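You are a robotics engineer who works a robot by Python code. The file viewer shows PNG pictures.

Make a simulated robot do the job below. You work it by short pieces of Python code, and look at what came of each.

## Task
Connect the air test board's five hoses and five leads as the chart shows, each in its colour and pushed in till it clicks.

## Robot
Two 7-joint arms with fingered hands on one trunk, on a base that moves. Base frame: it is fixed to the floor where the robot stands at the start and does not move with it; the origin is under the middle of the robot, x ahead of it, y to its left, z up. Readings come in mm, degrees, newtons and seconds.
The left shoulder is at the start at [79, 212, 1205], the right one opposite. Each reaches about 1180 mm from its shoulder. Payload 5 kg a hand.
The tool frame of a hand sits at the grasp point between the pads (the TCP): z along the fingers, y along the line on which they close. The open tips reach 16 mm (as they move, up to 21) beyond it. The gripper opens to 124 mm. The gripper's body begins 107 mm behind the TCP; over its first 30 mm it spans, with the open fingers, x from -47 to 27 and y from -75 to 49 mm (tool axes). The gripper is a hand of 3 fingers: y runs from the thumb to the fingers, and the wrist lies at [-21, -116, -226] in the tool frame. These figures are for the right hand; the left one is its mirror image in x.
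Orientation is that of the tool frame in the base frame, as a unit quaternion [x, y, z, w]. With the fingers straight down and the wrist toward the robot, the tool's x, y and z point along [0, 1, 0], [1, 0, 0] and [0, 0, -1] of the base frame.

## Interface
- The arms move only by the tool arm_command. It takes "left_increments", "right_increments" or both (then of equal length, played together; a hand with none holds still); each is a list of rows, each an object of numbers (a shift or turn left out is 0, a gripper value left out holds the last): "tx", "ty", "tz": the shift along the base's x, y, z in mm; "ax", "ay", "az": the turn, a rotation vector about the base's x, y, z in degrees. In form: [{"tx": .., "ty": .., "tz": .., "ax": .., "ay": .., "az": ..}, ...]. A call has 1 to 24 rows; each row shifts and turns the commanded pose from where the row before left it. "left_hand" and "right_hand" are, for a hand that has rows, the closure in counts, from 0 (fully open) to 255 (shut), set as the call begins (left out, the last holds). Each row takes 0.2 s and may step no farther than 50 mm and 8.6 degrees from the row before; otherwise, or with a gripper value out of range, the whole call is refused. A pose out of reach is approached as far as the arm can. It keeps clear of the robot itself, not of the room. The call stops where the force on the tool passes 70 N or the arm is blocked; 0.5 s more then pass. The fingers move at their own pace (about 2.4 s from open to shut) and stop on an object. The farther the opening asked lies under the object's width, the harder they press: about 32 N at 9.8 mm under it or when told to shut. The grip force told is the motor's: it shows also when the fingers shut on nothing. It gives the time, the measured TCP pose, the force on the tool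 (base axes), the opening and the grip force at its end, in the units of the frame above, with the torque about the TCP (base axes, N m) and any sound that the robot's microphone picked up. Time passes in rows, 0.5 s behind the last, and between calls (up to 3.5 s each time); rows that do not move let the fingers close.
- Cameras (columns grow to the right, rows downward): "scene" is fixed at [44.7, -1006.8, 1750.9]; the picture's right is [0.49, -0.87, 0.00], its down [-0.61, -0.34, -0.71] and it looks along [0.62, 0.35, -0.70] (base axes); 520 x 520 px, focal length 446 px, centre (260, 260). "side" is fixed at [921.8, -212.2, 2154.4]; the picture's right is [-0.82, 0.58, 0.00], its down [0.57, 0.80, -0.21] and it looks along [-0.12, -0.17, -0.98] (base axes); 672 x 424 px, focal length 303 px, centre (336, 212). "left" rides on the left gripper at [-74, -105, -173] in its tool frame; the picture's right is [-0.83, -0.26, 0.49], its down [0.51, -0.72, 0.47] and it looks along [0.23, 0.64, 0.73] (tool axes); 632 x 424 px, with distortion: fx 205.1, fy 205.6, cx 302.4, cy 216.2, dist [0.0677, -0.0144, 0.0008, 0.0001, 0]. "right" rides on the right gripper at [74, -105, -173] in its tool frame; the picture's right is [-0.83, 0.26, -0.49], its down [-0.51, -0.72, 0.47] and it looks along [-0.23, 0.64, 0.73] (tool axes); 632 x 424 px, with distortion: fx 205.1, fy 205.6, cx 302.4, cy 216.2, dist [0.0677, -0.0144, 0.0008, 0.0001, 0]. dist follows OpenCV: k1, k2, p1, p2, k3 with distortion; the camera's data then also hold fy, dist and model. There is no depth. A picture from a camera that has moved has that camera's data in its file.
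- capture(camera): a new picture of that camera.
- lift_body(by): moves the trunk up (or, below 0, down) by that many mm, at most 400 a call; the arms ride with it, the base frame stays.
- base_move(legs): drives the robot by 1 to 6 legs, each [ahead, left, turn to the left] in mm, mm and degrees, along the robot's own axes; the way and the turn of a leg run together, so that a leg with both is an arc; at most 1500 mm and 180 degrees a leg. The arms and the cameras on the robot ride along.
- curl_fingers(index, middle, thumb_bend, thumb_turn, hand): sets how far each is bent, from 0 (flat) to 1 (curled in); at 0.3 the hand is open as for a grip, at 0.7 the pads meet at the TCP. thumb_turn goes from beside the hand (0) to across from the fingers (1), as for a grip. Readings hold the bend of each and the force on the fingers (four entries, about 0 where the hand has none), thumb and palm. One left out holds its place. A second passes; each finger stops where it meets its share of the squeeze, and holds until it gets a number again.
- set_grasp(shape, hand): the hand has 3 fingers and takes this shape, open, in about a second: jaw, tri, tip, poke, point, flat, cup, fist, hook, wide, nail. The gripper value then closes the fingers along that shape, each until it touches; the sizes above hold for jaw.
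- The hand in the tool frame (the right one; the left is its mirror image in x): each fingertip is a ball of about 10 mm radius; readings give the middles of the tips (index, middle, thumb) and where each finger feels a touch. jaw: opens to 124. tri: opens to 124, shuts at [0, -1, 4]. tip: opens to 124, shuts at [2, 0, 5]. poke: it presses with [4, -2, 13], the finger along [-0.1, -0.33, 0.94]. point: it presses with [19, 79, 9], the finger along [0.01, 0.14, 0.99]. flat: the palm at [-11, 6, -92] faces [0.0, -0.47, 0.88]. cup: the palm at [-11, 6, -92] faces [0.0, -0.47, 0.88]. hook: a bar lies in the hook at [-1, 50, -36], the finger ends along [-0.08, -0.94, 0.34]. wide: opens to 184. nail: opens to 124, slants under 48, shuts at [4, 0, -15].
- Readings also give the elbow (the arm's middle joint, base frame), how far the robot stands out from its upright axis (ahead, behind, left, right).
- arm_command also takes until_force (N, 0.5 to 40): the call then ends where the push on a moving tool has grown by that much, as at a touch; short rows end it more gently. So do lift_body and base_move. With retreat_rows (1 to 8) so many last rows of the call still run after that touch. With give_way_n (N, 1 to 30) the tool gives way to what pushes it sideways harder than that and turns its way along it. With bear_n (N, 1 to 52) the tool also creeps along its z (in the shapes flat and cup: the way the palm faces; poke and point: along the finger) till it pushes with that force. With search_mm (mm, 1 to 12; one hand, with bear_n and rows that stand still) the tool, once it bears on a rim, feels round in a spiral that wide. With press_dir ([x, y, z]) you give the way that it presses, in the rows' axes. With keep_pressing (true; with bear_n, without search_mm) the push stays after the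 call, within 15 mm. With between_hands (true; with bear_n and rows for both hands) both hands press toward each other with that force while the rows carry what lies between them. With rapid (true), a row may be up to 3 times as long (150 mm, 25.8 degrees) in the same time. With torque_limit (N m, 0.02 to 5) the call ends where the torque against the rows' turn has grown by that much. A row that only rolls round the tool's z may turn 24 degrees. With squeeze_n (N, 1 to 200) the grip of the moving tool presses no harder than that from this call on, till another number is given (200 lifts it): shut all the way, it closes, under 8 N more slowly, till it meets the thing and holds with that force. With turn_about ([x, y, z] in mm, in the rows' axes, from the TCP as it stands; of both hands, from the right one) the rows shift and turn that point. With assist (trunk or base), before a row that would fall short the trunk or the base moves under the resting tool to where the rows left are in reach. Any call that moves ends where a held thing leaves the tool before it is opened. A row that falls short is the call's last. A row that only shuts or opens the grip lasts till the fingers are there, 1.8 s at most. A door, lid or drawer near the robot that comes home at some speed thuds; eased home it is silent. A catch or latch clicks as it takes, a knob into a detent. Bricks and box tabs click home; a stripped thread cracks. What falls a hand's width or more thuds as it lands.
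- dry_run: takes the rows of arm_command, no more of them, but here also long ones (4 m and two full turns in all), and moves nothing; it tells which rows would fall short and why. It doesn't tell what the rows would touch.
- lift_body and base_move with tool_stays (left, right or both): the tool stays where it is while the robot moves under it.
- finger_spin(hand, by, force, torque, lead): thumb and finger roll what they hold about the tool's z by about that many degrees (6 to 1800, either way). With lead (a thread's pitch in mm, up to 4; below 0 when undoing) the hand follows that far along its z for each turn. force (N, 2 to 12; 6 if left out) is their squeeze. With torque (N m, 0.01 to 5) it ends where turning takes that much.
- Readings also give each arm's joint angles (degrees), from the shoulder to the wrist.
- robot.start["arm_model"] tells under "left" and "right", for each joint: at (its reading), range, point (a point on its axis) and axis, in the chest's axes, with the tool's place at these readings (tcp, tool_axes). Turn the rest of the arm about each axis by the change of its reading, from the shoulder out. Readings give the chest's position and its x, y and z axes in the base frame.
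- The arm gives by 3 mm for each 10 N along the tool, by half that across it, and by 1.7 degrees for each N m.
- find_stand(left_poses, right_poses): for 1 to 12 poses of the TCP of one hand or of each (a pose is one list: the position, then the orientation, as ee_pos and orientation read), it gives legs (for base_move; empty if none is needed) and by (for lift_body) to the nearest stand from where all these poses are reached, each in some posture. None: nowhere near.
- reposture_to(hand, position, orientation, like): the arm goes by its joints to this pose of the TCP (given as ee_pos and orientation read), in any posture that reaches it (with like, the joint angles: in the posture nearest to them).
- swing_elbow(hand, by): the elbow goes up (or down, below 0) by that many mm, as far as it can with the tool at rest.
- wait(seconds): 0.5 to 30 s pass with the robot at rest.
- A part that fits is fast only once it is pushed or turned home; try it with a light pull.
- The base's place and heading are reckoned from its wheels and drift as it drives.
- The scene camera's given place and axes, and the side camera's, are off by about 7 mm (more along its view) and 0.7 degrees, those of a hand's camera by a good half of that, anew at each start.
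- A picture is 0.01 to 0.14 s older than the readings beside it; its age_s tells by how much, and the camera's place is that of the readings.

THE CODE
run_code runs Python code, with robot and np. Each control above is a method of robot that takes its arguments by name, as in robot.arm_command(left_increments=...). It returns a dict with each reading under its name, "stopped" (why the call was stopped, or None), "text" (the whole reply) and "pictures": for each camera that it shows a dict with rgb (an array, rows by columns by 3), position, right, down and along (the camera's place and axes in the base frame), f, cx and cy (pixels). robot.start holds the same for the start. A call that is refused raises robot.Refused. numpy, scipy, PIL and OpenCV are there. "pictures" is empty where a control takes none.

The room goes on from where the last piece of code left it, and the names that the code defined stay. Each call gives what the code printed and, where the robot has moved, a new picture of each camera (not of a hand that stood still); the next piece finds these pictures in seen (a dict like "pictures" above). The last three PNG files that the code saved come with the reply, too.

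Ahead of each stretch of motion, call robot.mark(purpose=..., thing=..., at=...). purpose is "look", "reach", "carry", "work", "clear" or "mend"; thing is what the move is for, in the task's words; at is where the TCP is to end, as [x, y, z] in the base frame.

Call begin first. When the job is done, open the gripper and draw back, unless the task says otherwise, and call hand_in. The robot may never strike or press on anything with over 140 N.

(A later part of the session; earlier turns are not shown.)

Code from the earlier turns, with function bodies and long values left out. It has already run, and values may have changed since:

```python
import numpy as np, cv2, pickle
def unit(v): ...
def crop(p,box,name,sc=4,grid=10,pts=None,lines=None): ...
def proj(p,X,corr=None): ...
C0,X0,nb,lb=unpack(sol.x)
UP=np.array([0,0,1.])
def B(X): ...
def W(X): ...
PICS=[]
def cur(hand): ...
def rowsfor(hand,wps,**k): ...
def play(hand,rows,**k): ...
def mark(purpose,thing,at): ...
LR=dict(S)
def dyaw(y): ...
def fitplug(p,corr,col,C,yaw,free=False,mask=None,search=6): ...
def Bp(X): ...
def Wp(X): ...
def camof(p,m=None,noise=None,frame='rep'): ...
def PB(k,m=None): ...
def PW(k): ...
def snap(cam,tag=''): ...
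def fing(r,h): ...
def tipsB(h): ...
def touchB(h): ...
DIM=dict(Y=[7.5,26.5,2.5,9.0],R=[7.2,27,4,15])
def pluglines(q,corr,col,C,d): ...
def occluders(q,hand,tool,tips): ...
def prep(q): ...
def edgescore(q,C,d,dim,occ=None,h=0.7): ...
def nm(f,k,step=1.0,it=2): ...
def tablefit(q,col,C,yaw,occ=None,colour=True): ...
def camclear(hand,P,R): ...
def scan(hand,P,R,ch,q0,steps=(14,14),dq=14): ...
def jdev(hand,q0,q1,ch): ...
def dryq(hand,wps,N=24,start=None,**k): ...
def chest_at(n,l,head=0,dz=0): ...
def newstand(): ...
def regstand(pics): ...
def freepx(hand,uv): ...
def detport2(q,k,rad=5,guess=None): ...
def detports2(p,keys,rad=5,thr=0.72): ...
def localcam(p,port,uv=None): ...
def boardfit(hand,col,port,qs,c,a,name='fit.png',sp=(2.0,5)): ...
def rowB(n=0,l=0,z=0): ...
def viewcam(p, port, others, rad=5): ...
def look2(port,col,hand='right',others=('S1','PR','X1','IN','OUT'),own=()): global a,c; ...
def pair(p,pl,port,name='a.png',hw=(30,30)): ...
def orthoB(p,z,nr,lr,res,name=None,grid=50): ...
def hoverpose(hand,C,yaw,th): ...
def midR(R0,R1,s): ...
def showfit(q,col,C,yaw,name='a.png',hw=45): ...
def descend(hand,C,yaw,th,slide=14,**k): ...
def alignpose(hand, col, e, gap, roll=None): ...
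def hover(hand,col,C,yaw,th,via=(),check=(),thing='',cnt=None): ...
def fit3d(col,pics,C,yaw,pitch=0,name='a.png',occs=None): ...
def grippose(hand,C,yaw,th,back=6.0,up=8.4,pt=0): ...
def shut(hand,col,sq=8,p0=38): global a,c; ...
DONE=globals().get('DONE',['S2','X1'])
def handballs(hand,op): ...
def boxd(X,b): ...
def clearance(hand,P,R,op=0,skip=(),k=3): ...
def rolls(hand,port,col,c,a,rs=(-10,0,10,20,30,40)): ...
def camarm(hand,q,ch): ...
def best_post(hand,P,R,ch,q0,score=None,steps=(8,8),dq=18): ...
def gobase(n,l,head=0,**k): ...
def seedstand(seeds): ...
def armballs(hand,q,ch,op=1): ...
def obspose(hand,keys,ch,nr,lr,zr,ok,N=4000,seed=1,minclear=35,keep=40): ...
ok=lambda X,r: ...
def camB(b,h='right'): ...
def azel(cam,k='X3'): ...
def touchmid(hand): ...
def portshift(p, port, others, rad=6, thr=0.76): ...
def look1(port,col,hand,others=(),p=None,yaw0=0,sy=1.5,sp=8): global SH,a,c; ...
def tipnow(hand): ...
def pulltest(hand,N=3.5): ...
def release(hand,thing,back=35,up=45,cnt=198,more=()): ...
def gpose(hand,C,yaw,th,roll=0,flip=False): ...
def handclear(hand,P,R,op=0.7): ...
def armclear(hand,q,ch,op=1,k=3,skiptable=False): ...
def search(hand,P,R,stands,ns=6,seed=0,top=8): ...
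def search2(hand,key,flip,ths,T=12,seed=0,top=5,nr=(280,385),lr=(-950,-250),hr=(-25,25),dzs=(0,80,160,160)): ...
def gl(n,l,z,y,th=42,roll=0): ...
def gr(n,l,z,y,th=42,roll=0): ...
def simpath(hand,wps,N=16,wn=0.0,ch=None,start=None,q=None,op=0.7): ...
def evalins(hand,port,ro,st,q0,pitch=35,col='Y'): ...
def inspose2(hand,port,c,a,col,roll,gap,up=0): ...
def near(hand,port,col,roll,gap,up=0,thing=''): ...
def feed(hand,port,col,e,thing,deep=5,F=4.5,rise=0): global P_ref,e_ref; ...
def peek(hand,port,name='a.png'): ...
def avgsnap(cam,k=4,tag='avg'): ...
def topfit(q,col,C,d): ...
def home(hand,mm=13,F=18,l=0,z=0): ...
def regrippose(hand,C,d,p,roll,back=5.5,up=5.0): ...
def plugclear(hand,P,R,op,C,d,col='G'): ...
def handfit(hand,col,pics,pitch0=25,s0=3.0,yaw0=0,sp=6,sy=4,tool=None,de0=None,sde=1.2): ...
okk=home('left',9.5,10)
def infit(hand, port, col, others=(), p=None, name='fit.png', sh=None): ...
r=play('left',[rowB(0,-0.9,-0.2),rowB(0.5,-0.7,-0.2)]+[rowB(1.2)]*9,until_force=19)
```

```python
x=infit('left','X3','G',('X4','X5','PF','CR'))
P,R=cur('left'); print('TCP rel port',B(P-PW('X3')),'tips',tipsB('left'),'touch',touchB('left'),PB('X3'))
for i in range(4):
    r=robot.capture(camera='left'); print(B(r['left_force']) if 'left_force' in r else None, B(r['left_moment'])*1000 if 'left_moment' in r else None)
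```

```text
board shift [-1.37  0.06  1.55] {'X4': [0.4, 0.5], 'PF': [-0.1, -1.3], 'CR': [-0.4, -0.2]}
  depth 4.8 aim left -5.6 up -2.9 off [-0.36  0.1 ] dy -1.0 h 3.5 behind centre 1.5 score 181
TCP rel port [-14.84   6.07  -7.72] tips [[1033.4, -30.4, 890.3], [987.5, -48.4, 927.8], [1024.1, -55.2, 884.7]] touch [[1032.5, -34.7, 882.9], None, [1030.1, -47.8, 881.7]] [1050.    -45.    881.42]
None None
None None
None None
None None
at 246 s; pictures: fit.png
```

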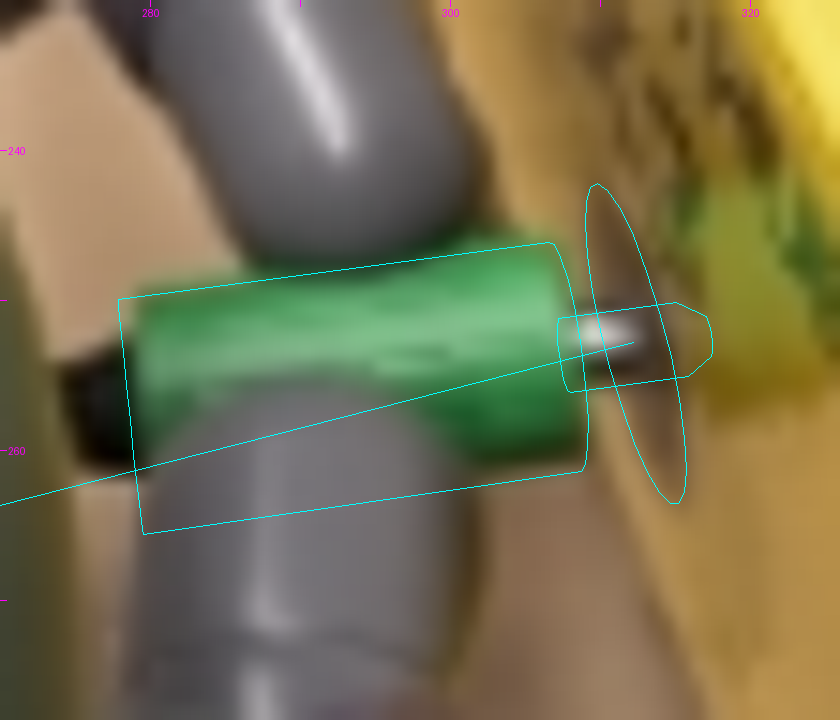

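```python
r=play('left',[rowB(-0.3,-1.0,-0.25)]*4+[rowB(0)]*2); print('tip at',tipnow('left')); fing(r,'left'); print(touchB('left')); peek('left','X3')
```

```text
stopped: None | t 247.8
  left B [1046.07  -48.74  872.2 ] F [-9.14  6.99  1.5 ] open 4.3 grip 32.3 q [36.8, 26.4, -4.2, 67.6, -18.5, -65.3, 98.2] el [ 474. -252. 1018.]
   ['left_mean force: [-8.64, 10.56, 0.97]', 'left_touch: [[-3.0, 5.7, -9.1], -, [0.3, -7.4, -11.5]]', 'right_mean force: [0.47, -0.33, 0.37]', "left joints allow a turn about the tool's z of: [180.0, -100.0]", 'heard: snap']
tip at [15.32 -2.31  0.7 ]
  tips [[-6.1, 11.9, -13.4], [12.8, -3.1, -71.5], [1.1, -14.9, -18.1]] ff [35.5, 0.0, 0.0, 0.0, 28.2, 0.0] bend [0.74, 1.0, 0.5, 1.0] mom [-0.08 -0.13  0.07]
[[1036.7, -35.8, 882.2], None, [1032.3, -48.7, 880.9]]
at 248 s; pictures: scene, side, a.png
```

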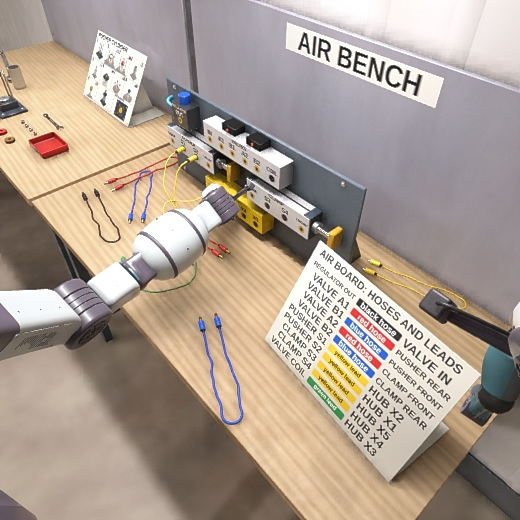

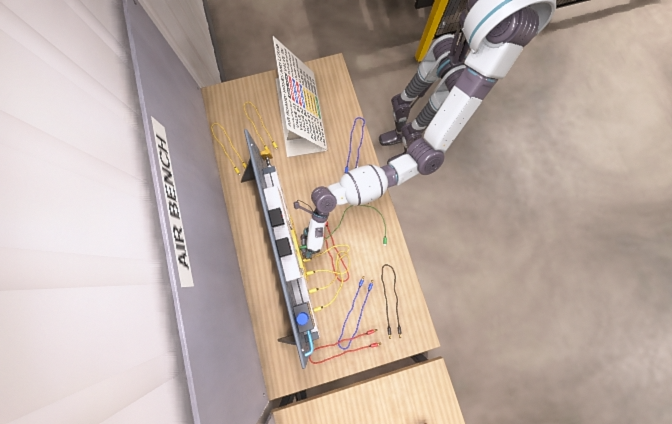

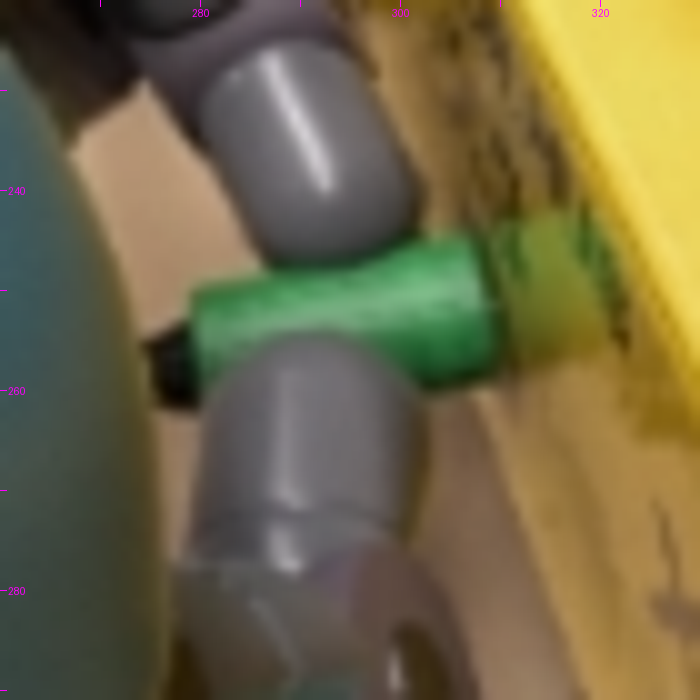

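```python
r=play('left',[rowB(-1.2,0.9,0.1)]*3+[rowB(-1.1)]*3+[rowB(0)]*2); fing(r,'left'); print(tipsB('left'),touchB('left'),B(r['left_mean force'])); x=infit('left','X3','G',('X4','X5','PF','CR'))
```

```text
stopped: None | t 249.5
  left B [1044.11  -50.09  872.2 ] F [3.8 3.3 1.1] open 3.9 grip 32.2 q [36.4, 26.6, -4.1, 68.2, -18.3, -65.4, 97.9] el [ 472. -253. 1016.]
   ['left_mean force: [4.72, 2.34, 0.48]', 'left_touch: [[-4.7, 5.1, -8.9], -, [-0.7, -7.6, -11.5]]', 'right_mean force: [-0.31, 0.07, -0.03]', "left joints allow a turn about the tool's z of: [180.0, -110.0]"]
  tips [[-5.2, 10.4, -14.2], [12.8, -3.1, -71.5], [0.3, -14.4, -17.1]] ff [34.1, 0.1, 0.0, 0.0, 28.3, 0.0] bend [0.74, 1.0, 0.5, 1.0] mom [0.   0.02 0.09]
[[1034.1, -33.2, 888.3], [989.1, -50.9, 926.4], [1027.3, -57.6, 884.7]] [[1036.3, -37.9, 882.8], None, [1031.2, -50.4, 881.4]] [3.63 3.81 0.48]
  board shift [-1.47 -0.46  0.98] {'X4': [0.3, 0.8], 'PF': [0.0, -0.9], 'CR': [-0.4, -0.3]}
  depth 8.2 aim left 1.6 up -2.3 off [-0.14 -0.29] dy -1.2 h 3.8 behind centre 2.6 score 120
at 250 s; pictures: scene, side, fit.png
```

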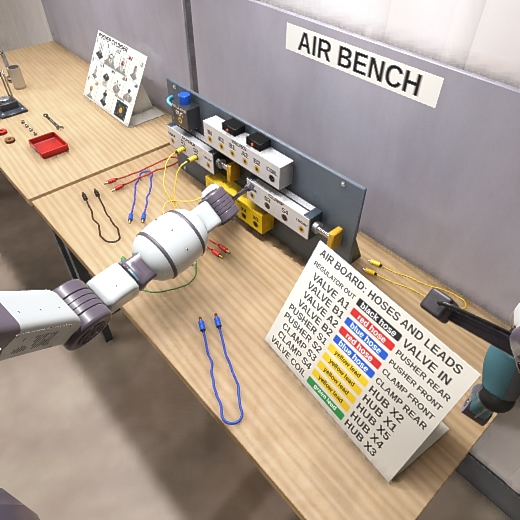

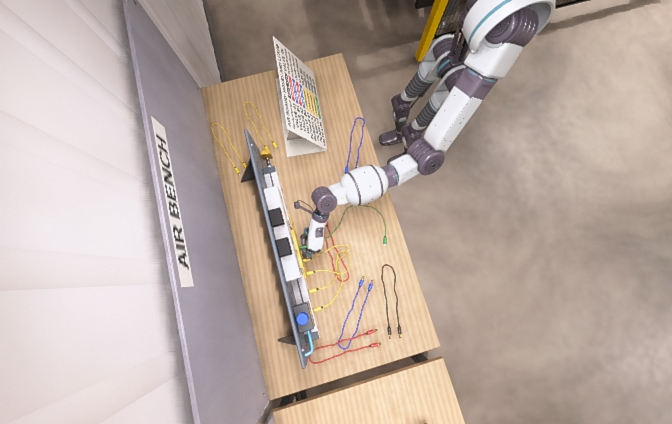

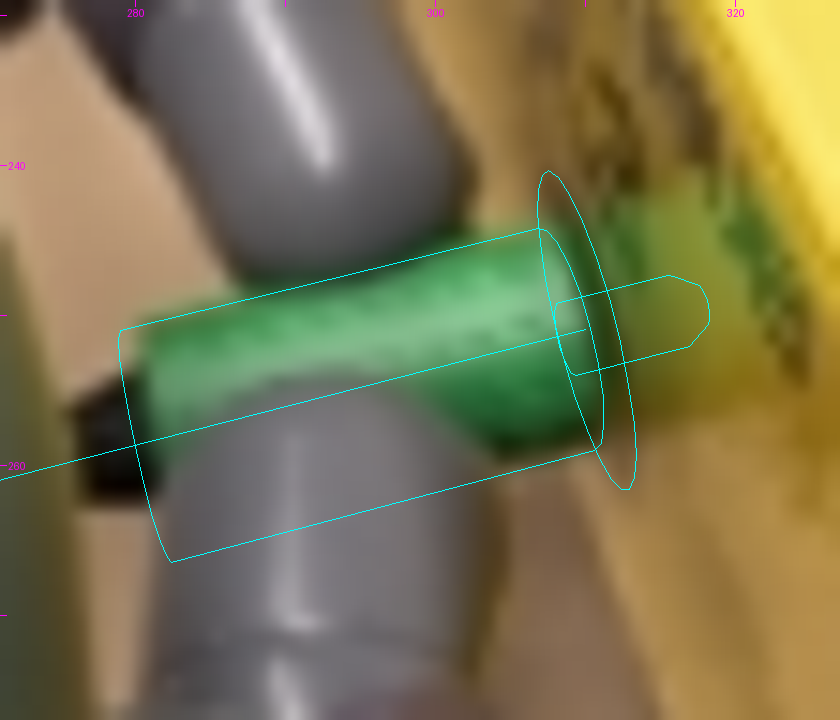

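```python
DONE.append('X3'); r=release('left','green lead in X3',back=45,up=55,cnt=204)
pl=snap('left','afterX3'); pd_=snap('side','afterX3'); q=camof(pl); prep(q)
R2={}
for k,(n_,l_,y_) in dict(R2a=(945,-130,-85),R2b=(916,-130,-90)).items():
    C,yw,s=fitplug(q,None,'R',Wp([n_,l_,827.3]),y_,search=9); C,yw,s=tablefit(q,'R',C,yw,None,False); R2[k]=(C,yw); print(k,Bp(C),round(yw,1),round(s))
u=proj(q,(R2['R2a'][0]+R2['R2b'][0])/2); crop(pl,(u[0]-50,u[1]-50,u[0]+50,u[1]+50),'a.png',9,lines=sum([pluglines(q,None,'R',C,dyaw(y)) for C,y in R2.values()],[]))
orthoB(pd_,827,(580,1080),(-500,300),0.8,'b.png')
```

```text
stopped: None | t 254.0
  left B [964.37 -57.3  918.8 ] F [ 0.19  0.07 -0.3 ] open 25.3 grip 0.0 q [25.9, 29.7, 0.7, 87.6, -14.3, -74.8, 94.5] el [ 396. -226.  991.]
   ["left joints allow a turn about the tool's z of: [100.0, -160.0]"]
R2a [ 941.72 -128.54  827.3 ] -84.8 554
R2b [ 913.05 -130.69  827.3 ] -86.8 455
at 254 s; pictures: scene, left, side, a.png, b.png
```

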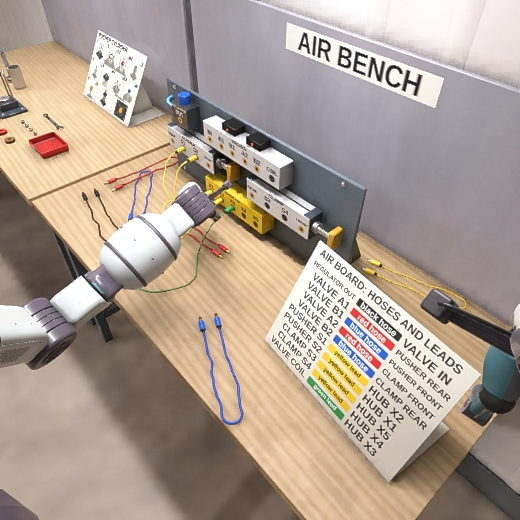

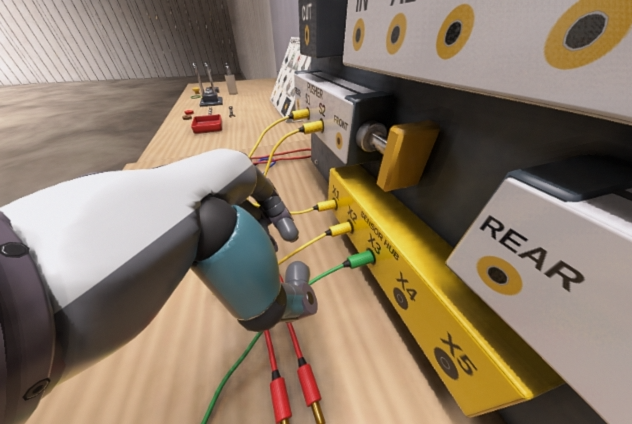

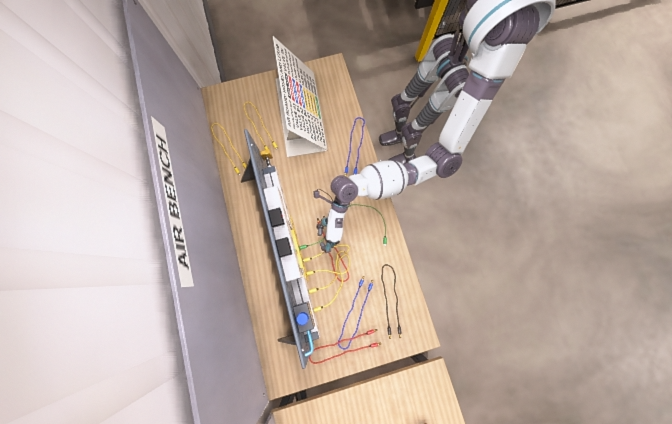

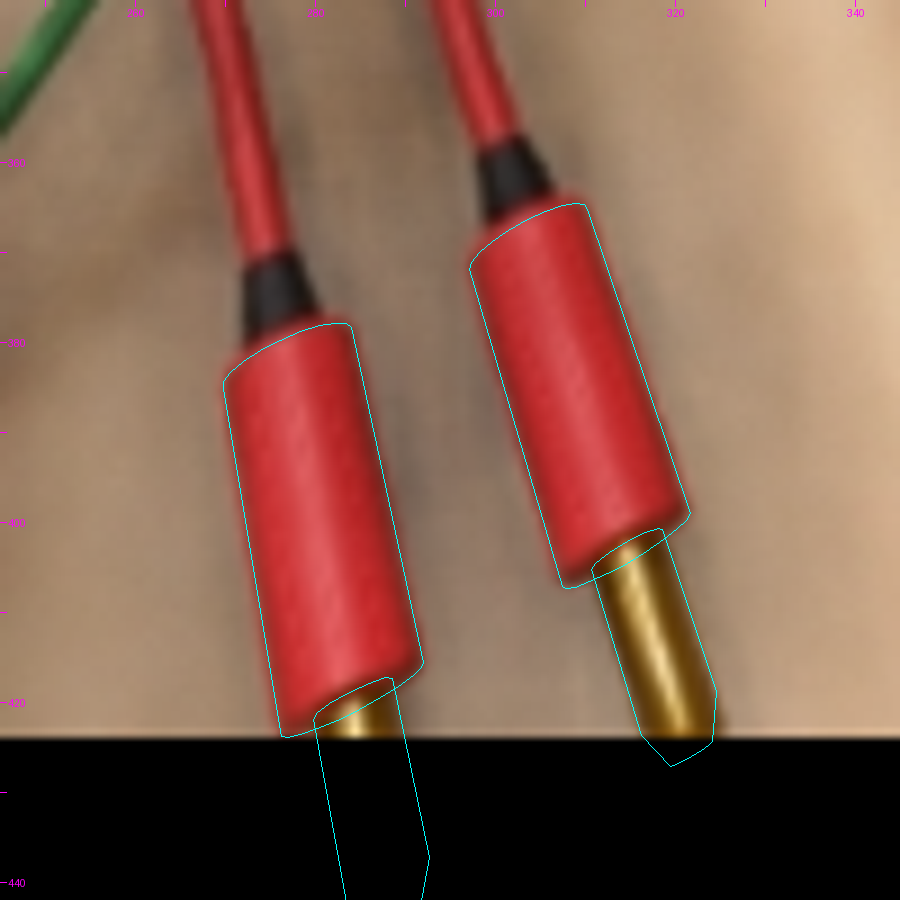

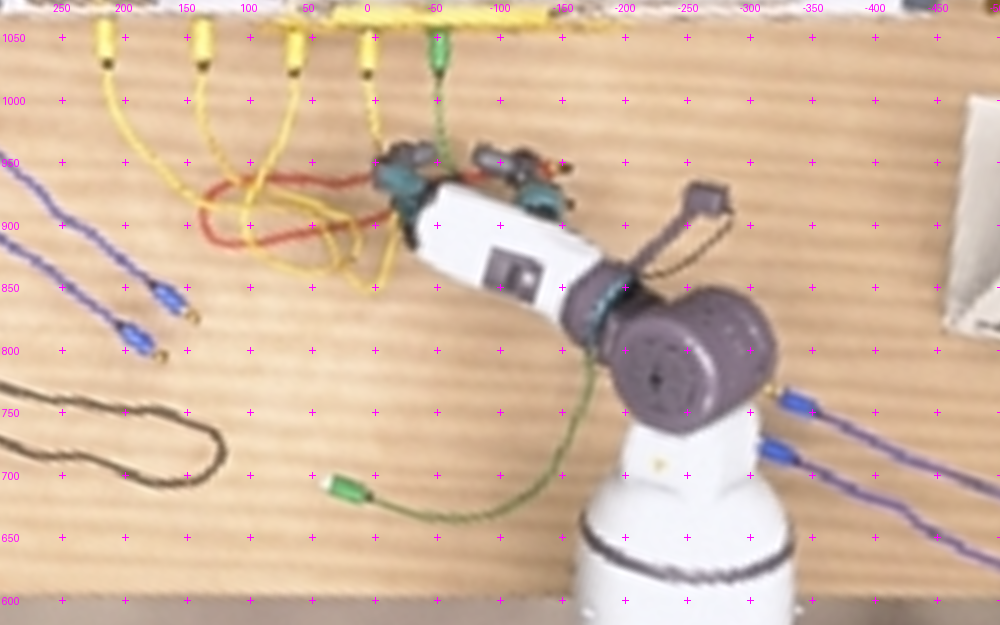

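```python
C,yw=R2['R2b']
res=hover('left','R',C,yw,42,via=[(925,-65,915,0.5)],thing='red hose (A2 to clamp front), front plug',cnt=199)
p=PICS[-1]; q=prep(camof(p)); C,yw=res; u=proj(q,C); crop(p,(u[0]-110,u[1]-70,u[0]+70,u[1]+90),'b.png',5)
```

```text
every row is in reach
stopped: None | t 257.3
  left B [920.53 -93.58 882.5 ] F [ 0.37  0.45 -0.7 ] open 26.8 grip 0.0 q [30.8, 47.7, -5.8, 57.0, 96.8, -62.9, -17.6] el [ 394. -113. 1092.]
   ["left joints allow a turn about the tool's z of: [40.0, -140.0]"]
plug [ 913.3  -130.42  827.3 ] -87.9 281
at 257 s; pictures: scene, left, side, a.png, b.png
```

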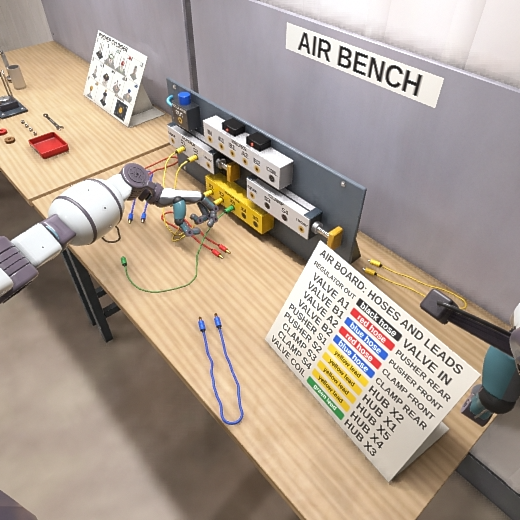

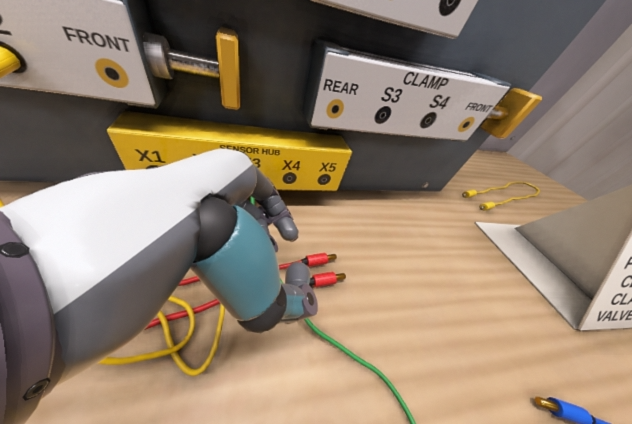

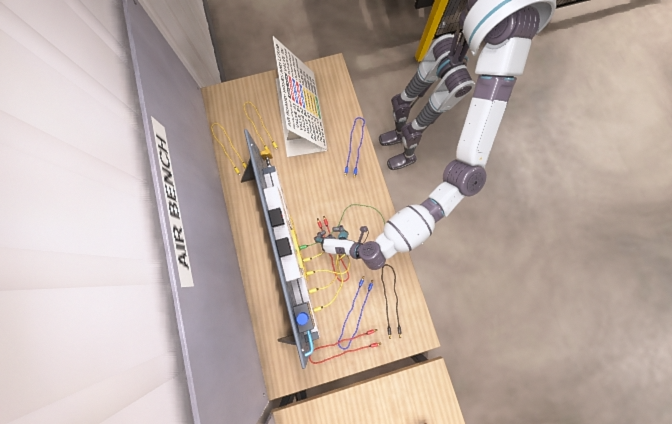

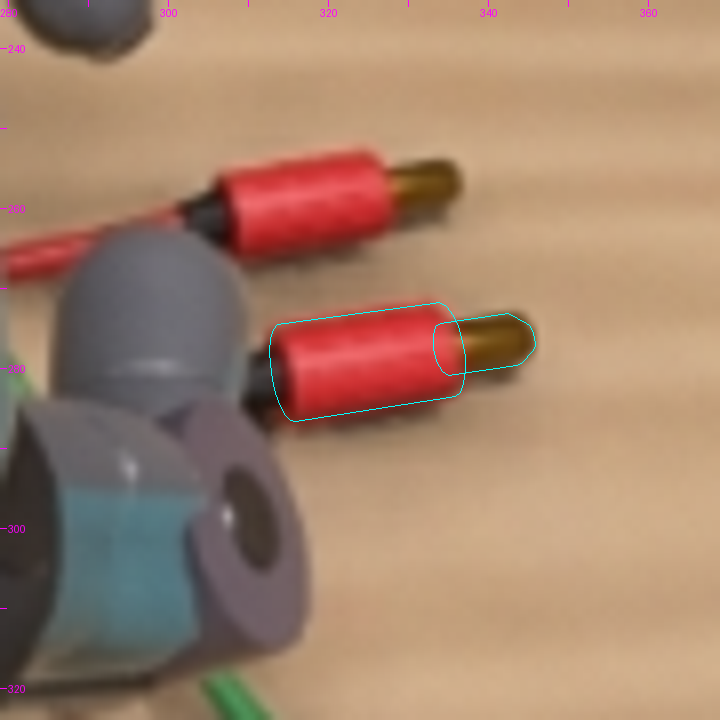

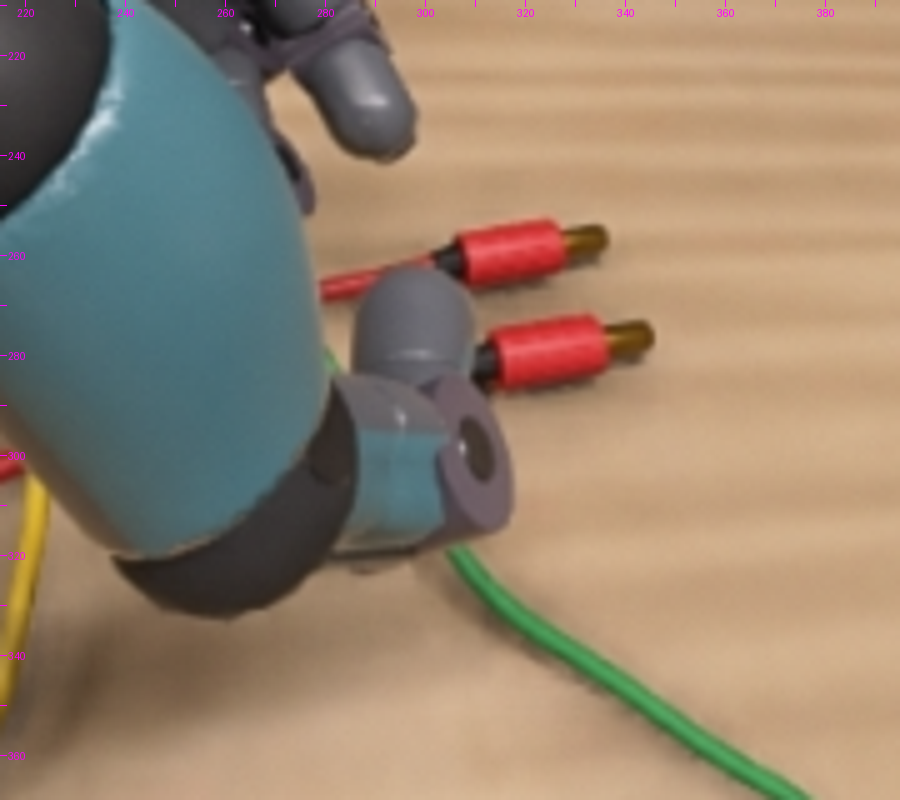

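```python
C,yw=res; Pg,Rg=descend('left',C,yw,42,slide=22,up=7.5,back=5)
p=snap('left','atR2b'); q=prep(camof(p)); u=proj(q,C); crop(p,(u[0]-45,u[1]-50,u[0]+55,u[1]+40),'a.png',9,lines=pluglines(q,None,'R',C,dyaw(yw))); print(tipsB('left'),touchB('left'))
```

```text
stopped: None | t 261.1
  left B [ 922.82 -137.87  822.4 ] F [-0.85  2.03  5.1 ] open 27.9 grip 0.0 q [29.4, 43.7, -7.7, 56.3, 95.9, -58.8, -20.1] el [ 395. -135. 1062.]
   ['left_touch: [[-1.9, 27.5, -7.2], -, -]', "left joints allow a turn about the tool's z of: [30.0, -140.0]"]
  off [-0.    2.76  1.41]
[[939.0, -122.2, 836.8], [908.7, -81.7, 856.3], [889.7, -122.0, 835.7]] [[942.6, -124.7, 829.2], None, None]
at 261 s; pictures: scene, left, side, a.png
```

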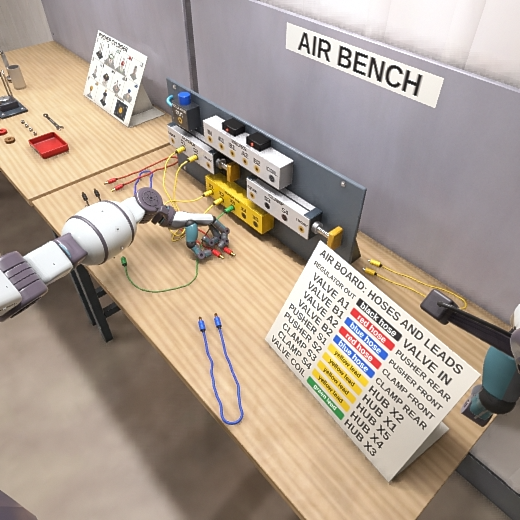

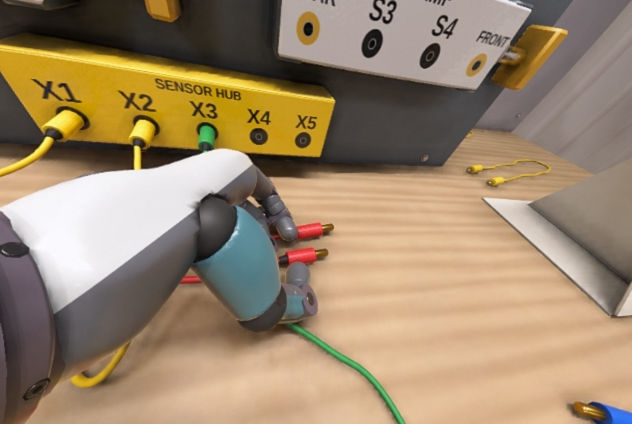

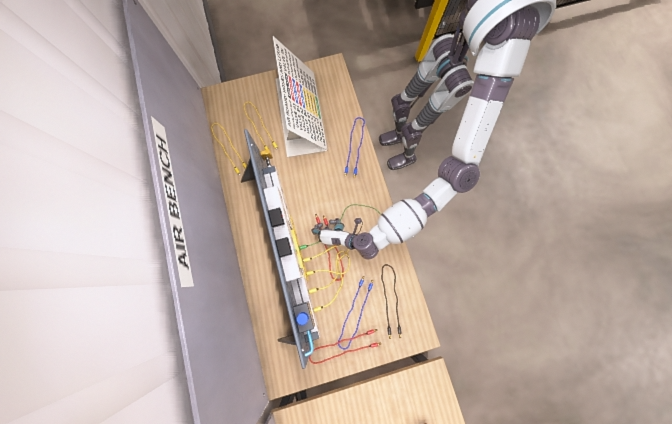

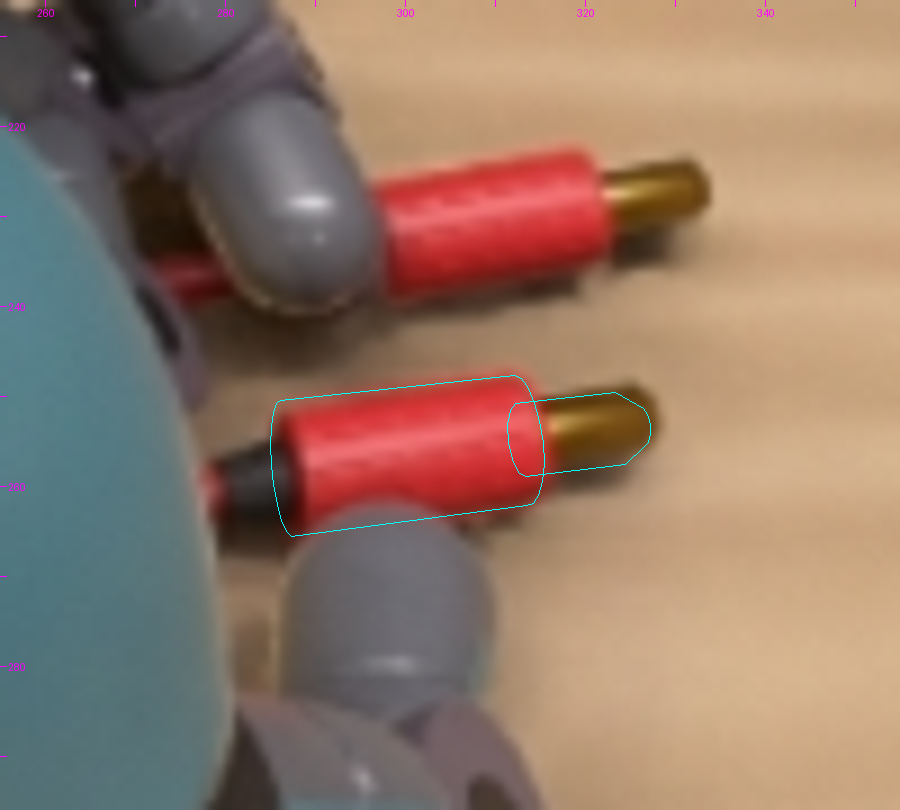

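```python
r=play('left',[rowB(-1.5,-0.3,2.0),rowB(-4.5,-0.5,0.5),rowB(-1.0,0,-2.5)],until_force=8); print(tipsB('left'),touchB('left'))
r=play('left',[rowB(2),rowB(2),rowB(1.5),rowB(0),rowB(0)],left_hand=255,squeeze_n=11); fing(r,'left'); print(tipsB('left'),touchB('left'))
p=snap('left','shutR'); c,a=handfit('left','R',[p],pitch0=42,s0=3,sp=1.5); P,R=cur('left'); print(Bp(P+R@c),B(R@a)); crop(p,(255,205,355,295),'a.png',9)
```

```text
stopped: None | t 262.5
  left B [ 916.23 -139.95  822.4 ] F [-0.52  0.56  3.3 ] open 27.6 grip 0.1 q [28.1, 44.0, -7.3, 57.7, 96.1, -58.6, -19.6] el [ 388. -136. 1062.]
   ['left_touch: [[-3.0, 34.2, -7.7], -, -]', "left joints allow a turn about the tool's z of: [40.0, -140.0]"]
[[934.2, -123.9, 836.1], [902.4, -83.8, 856.4], [883.2, -123.9, 835.7]] [[942.8, -127.1, 830.2], None, None]
stopped: None | t 264.0
  left B [ 921.67 -139.67  821.  ] F [0.18 0.38 1.4 ] open 4.4 grip 11.0 q [29.3, 43.6, -7.7, 56.5, 95.7, -58.9, -19.9] el [ 396. -138. 1063.]
   ['left_mean force: [0.02, 0.08, 1.46]', 'left_touch: [[-2.5, 3.7, -5.3], -, [0.7, -10.5, -6.8]]', 'right_mean force: [0.16, 0.19, 0.06]', "left joints allow a turn about the tool's z of: [30.0, -140.0]"]
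  tips [[-6.6, 10.5, -13.6], [13.3, -5.2, -59.6], [-3.3, -18.2, -15.5]] ff [10.0, 0.0, 0.1, 0.1, 10.2, 0.0] bend [0.74, 0.95, 0.5, 1.0] mom [-0.   -0.02  0.03]
[[924.5, -126.6, 835.6], [906.9, -81.8, 856.6], [895.7, -124.1, 834.7]] [[917.8, -129.4, 826.6], None, [903.5, -126.6, 825.6]]
in hand: centre [-10.45  -3.7    1.74] pitch 41.1 yaw 0.8 along 14.9 dy -0.05 h 8.7 (prior 8.3) [] score 269
[ 910.87 -140.27  826.65] [ 0.05 -1.    0.01]
at 264 s; pictures: scene, left, side, fit.png, a.png
```

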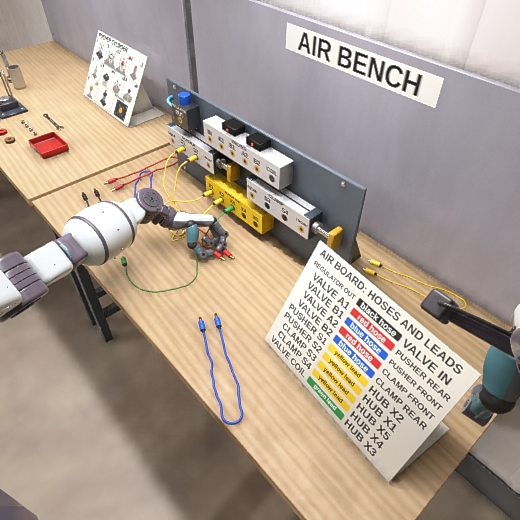

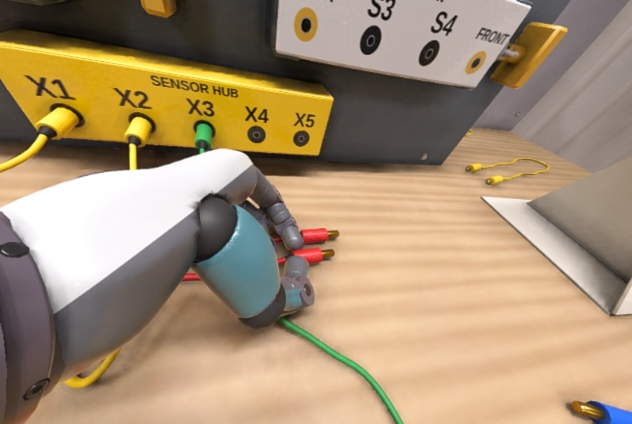

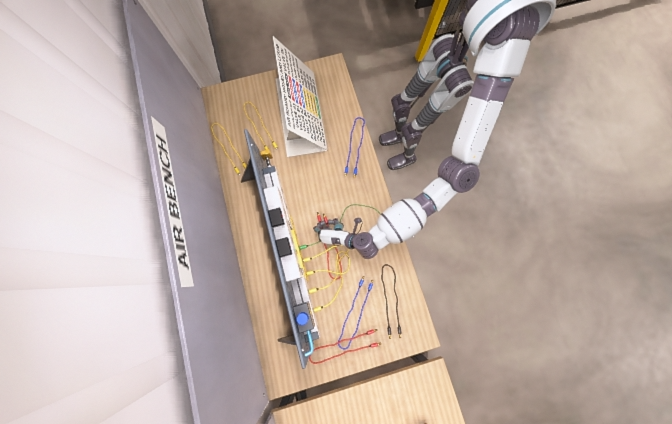

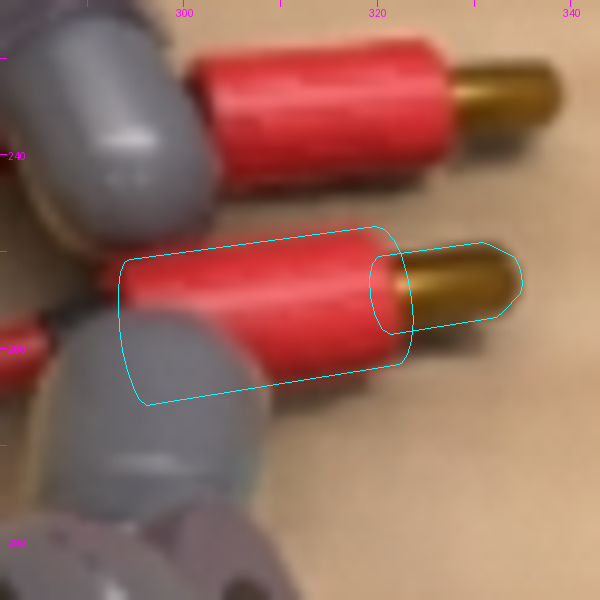

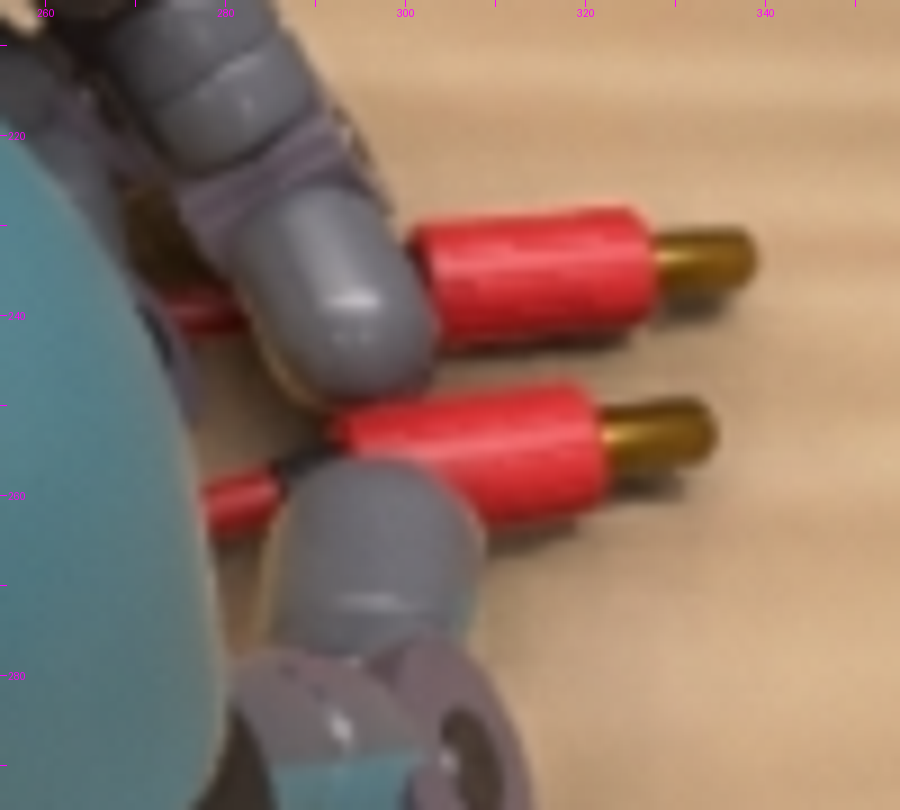

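```python
P,R=cur('left'); P1=P+W([-14,-66,0.3]); mark('mend','red hose plug, regrip',P1+W([0,-9,0]))
r=play('left',rowsfor('left',[(P+W([-4,-10,4]),R),(P+W([-13,-52,4]),R),(P1,R)],v=14)); fing(r,'left')
p=snap('left','dragR'); c,a=handfit('left','R',[p],pitch0=42,s0=12,sp=2); P,R=cur('left'); C=P+R@c; d=R@a; print(Bp(C),B(d)); crop(p,(235,195,355,295),'a.png',8)
```

```text
stopped: None | t 265.9
  left B [ 907.86 -206.1   823.8 ] F [0.9  0.75 5.3 ] open 3.5 grip 10.7 q [22.5, 43.5, -8.0, 69.5, 92.2, -53.3, -10.7] el [ 358. -137. 1045.]
   ['left_touch: [[0.1, 4.5, -5.8], -, [-0.4, -11.1, -6.1]]', "left joints allow a turn about the tool's z of: [60.0, -160.0]"]
  tips [[-6.6, 10.5, -13.6], [12.0, -3.4, -71.5], [-2.5, -17.9, -15.9]] ff [17.3, 0.0, 0.1, 0.0, 11.9, 0.1] bend [0.74, 1.0, 0.5, 1.0] mom [ 0.03 -0.11  0.05]
in hand: centre [-9.96 -4.06  0.92] pitch 39.5 yaw -0.9 along 14.1 dy -0.15 h 8.7 (prior 8.3) [] score 322
[ 896.67 -205.82  829.73] [ 0.03 -1.    0.04]
at 266 s; pictures: scene, left, side, fit.png, a.png
```

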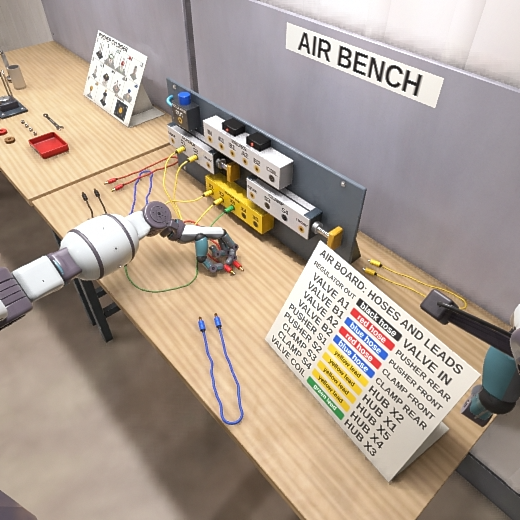

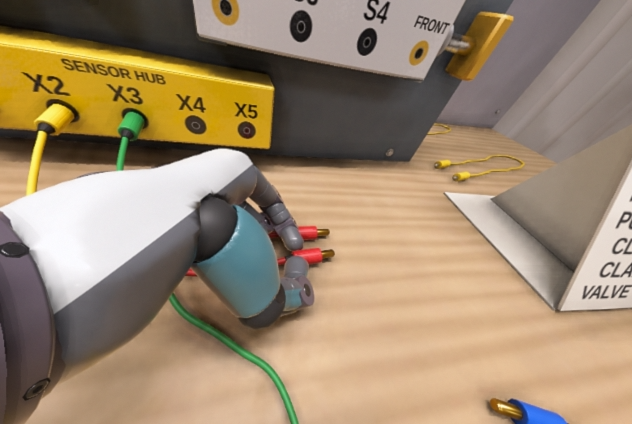

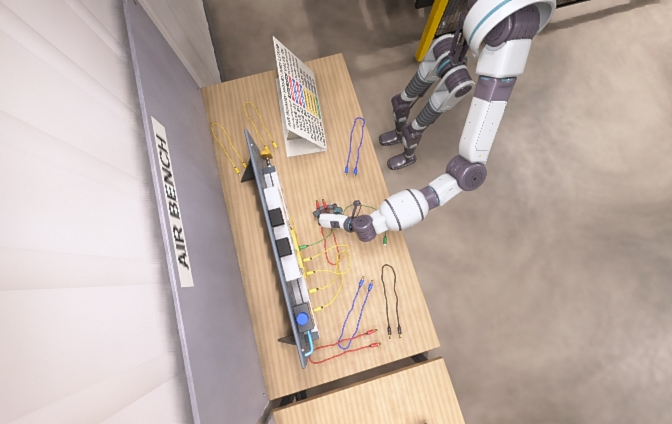

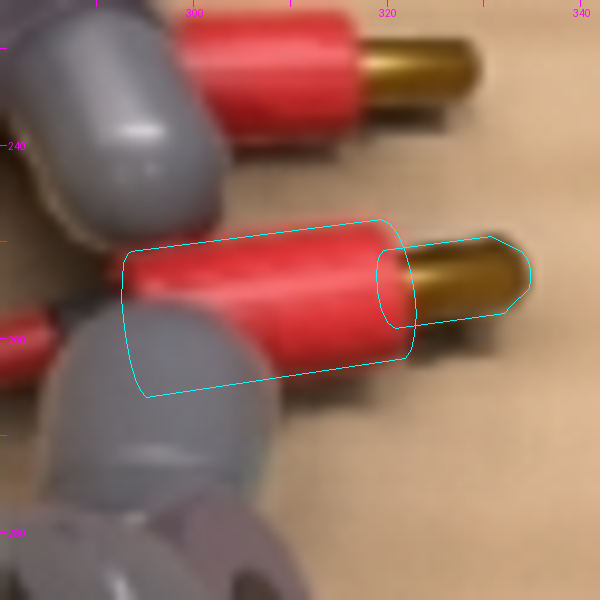

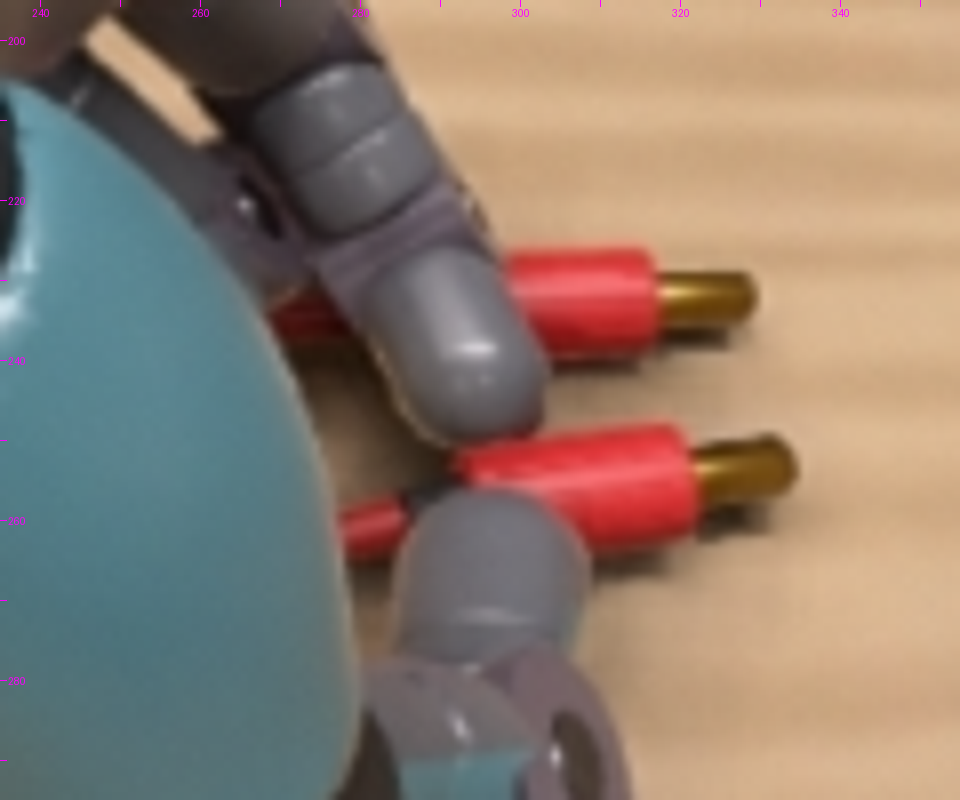

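```python
P,R=cur('left'); P1=P+W([-50,-18,-2.2]); mark('mend','red hose plug, regrip',P1+W([0,-9,0]))
r=play('left',rowsfor('left',[(P+W([-2,0,16]),R),(P+W([-44,-16,14]),R),(P1,R)],v=12,blend=0.15)); fing(r,'left')
p=snap('left','dragR'); c,a=handfit('left','R',[p],pitch0=41,s0=12,sp=2); P,R=cur('left'); C=P+R@c; d=R@a; print(Bp(C),B(d),tipsB('left')); crop(p,(235,165,375,295),'a.png',7)
```

```text
stopped: None | t 267.7
  left B [ 859.21 -225.09  821.9 ] F [ 1.2  -0.09  3.1 ] open 3.5 grip 10.8 q [13.5, 46.1, -5.8, 79.1, 92.8, -49.8, -7.0] el [ 302. -124. 1047.]
   ['left_touch: [[0.2, 3.4, -4.8], -, [-0.1, -9.8, -6.0]]', "left joints allow a turn about the tool's z of: [90.0, -190.0]"]
  tips [[-6.6, 10.5, -13.6], [12.0, -3.4, -71.5], [-2.5, -17.9, -15.9]] ff [12.4, 0.0, 0.0, 0.0, 11.4, 0.0] bend [0.74, 1.0, 0.5, 1.0] mom [-0.03  0.01 -0.04]
in hand: centre [-9.91 -4.08  1.  ] pitch 39.8 yaw -1.2 along 14.2 dy -0.07 h 8.7 (prior 8.3) [] score 336
[ 848.01 -224.78  827.78] [ 0.02 -1.    0.04] [[862.1, -212.0, 836.4], [846.0, -160.0, 867.0], [833.5, -208.5, 835.4]]
at 268 s; pictures: scene, left, side, fit.png, a.png
```

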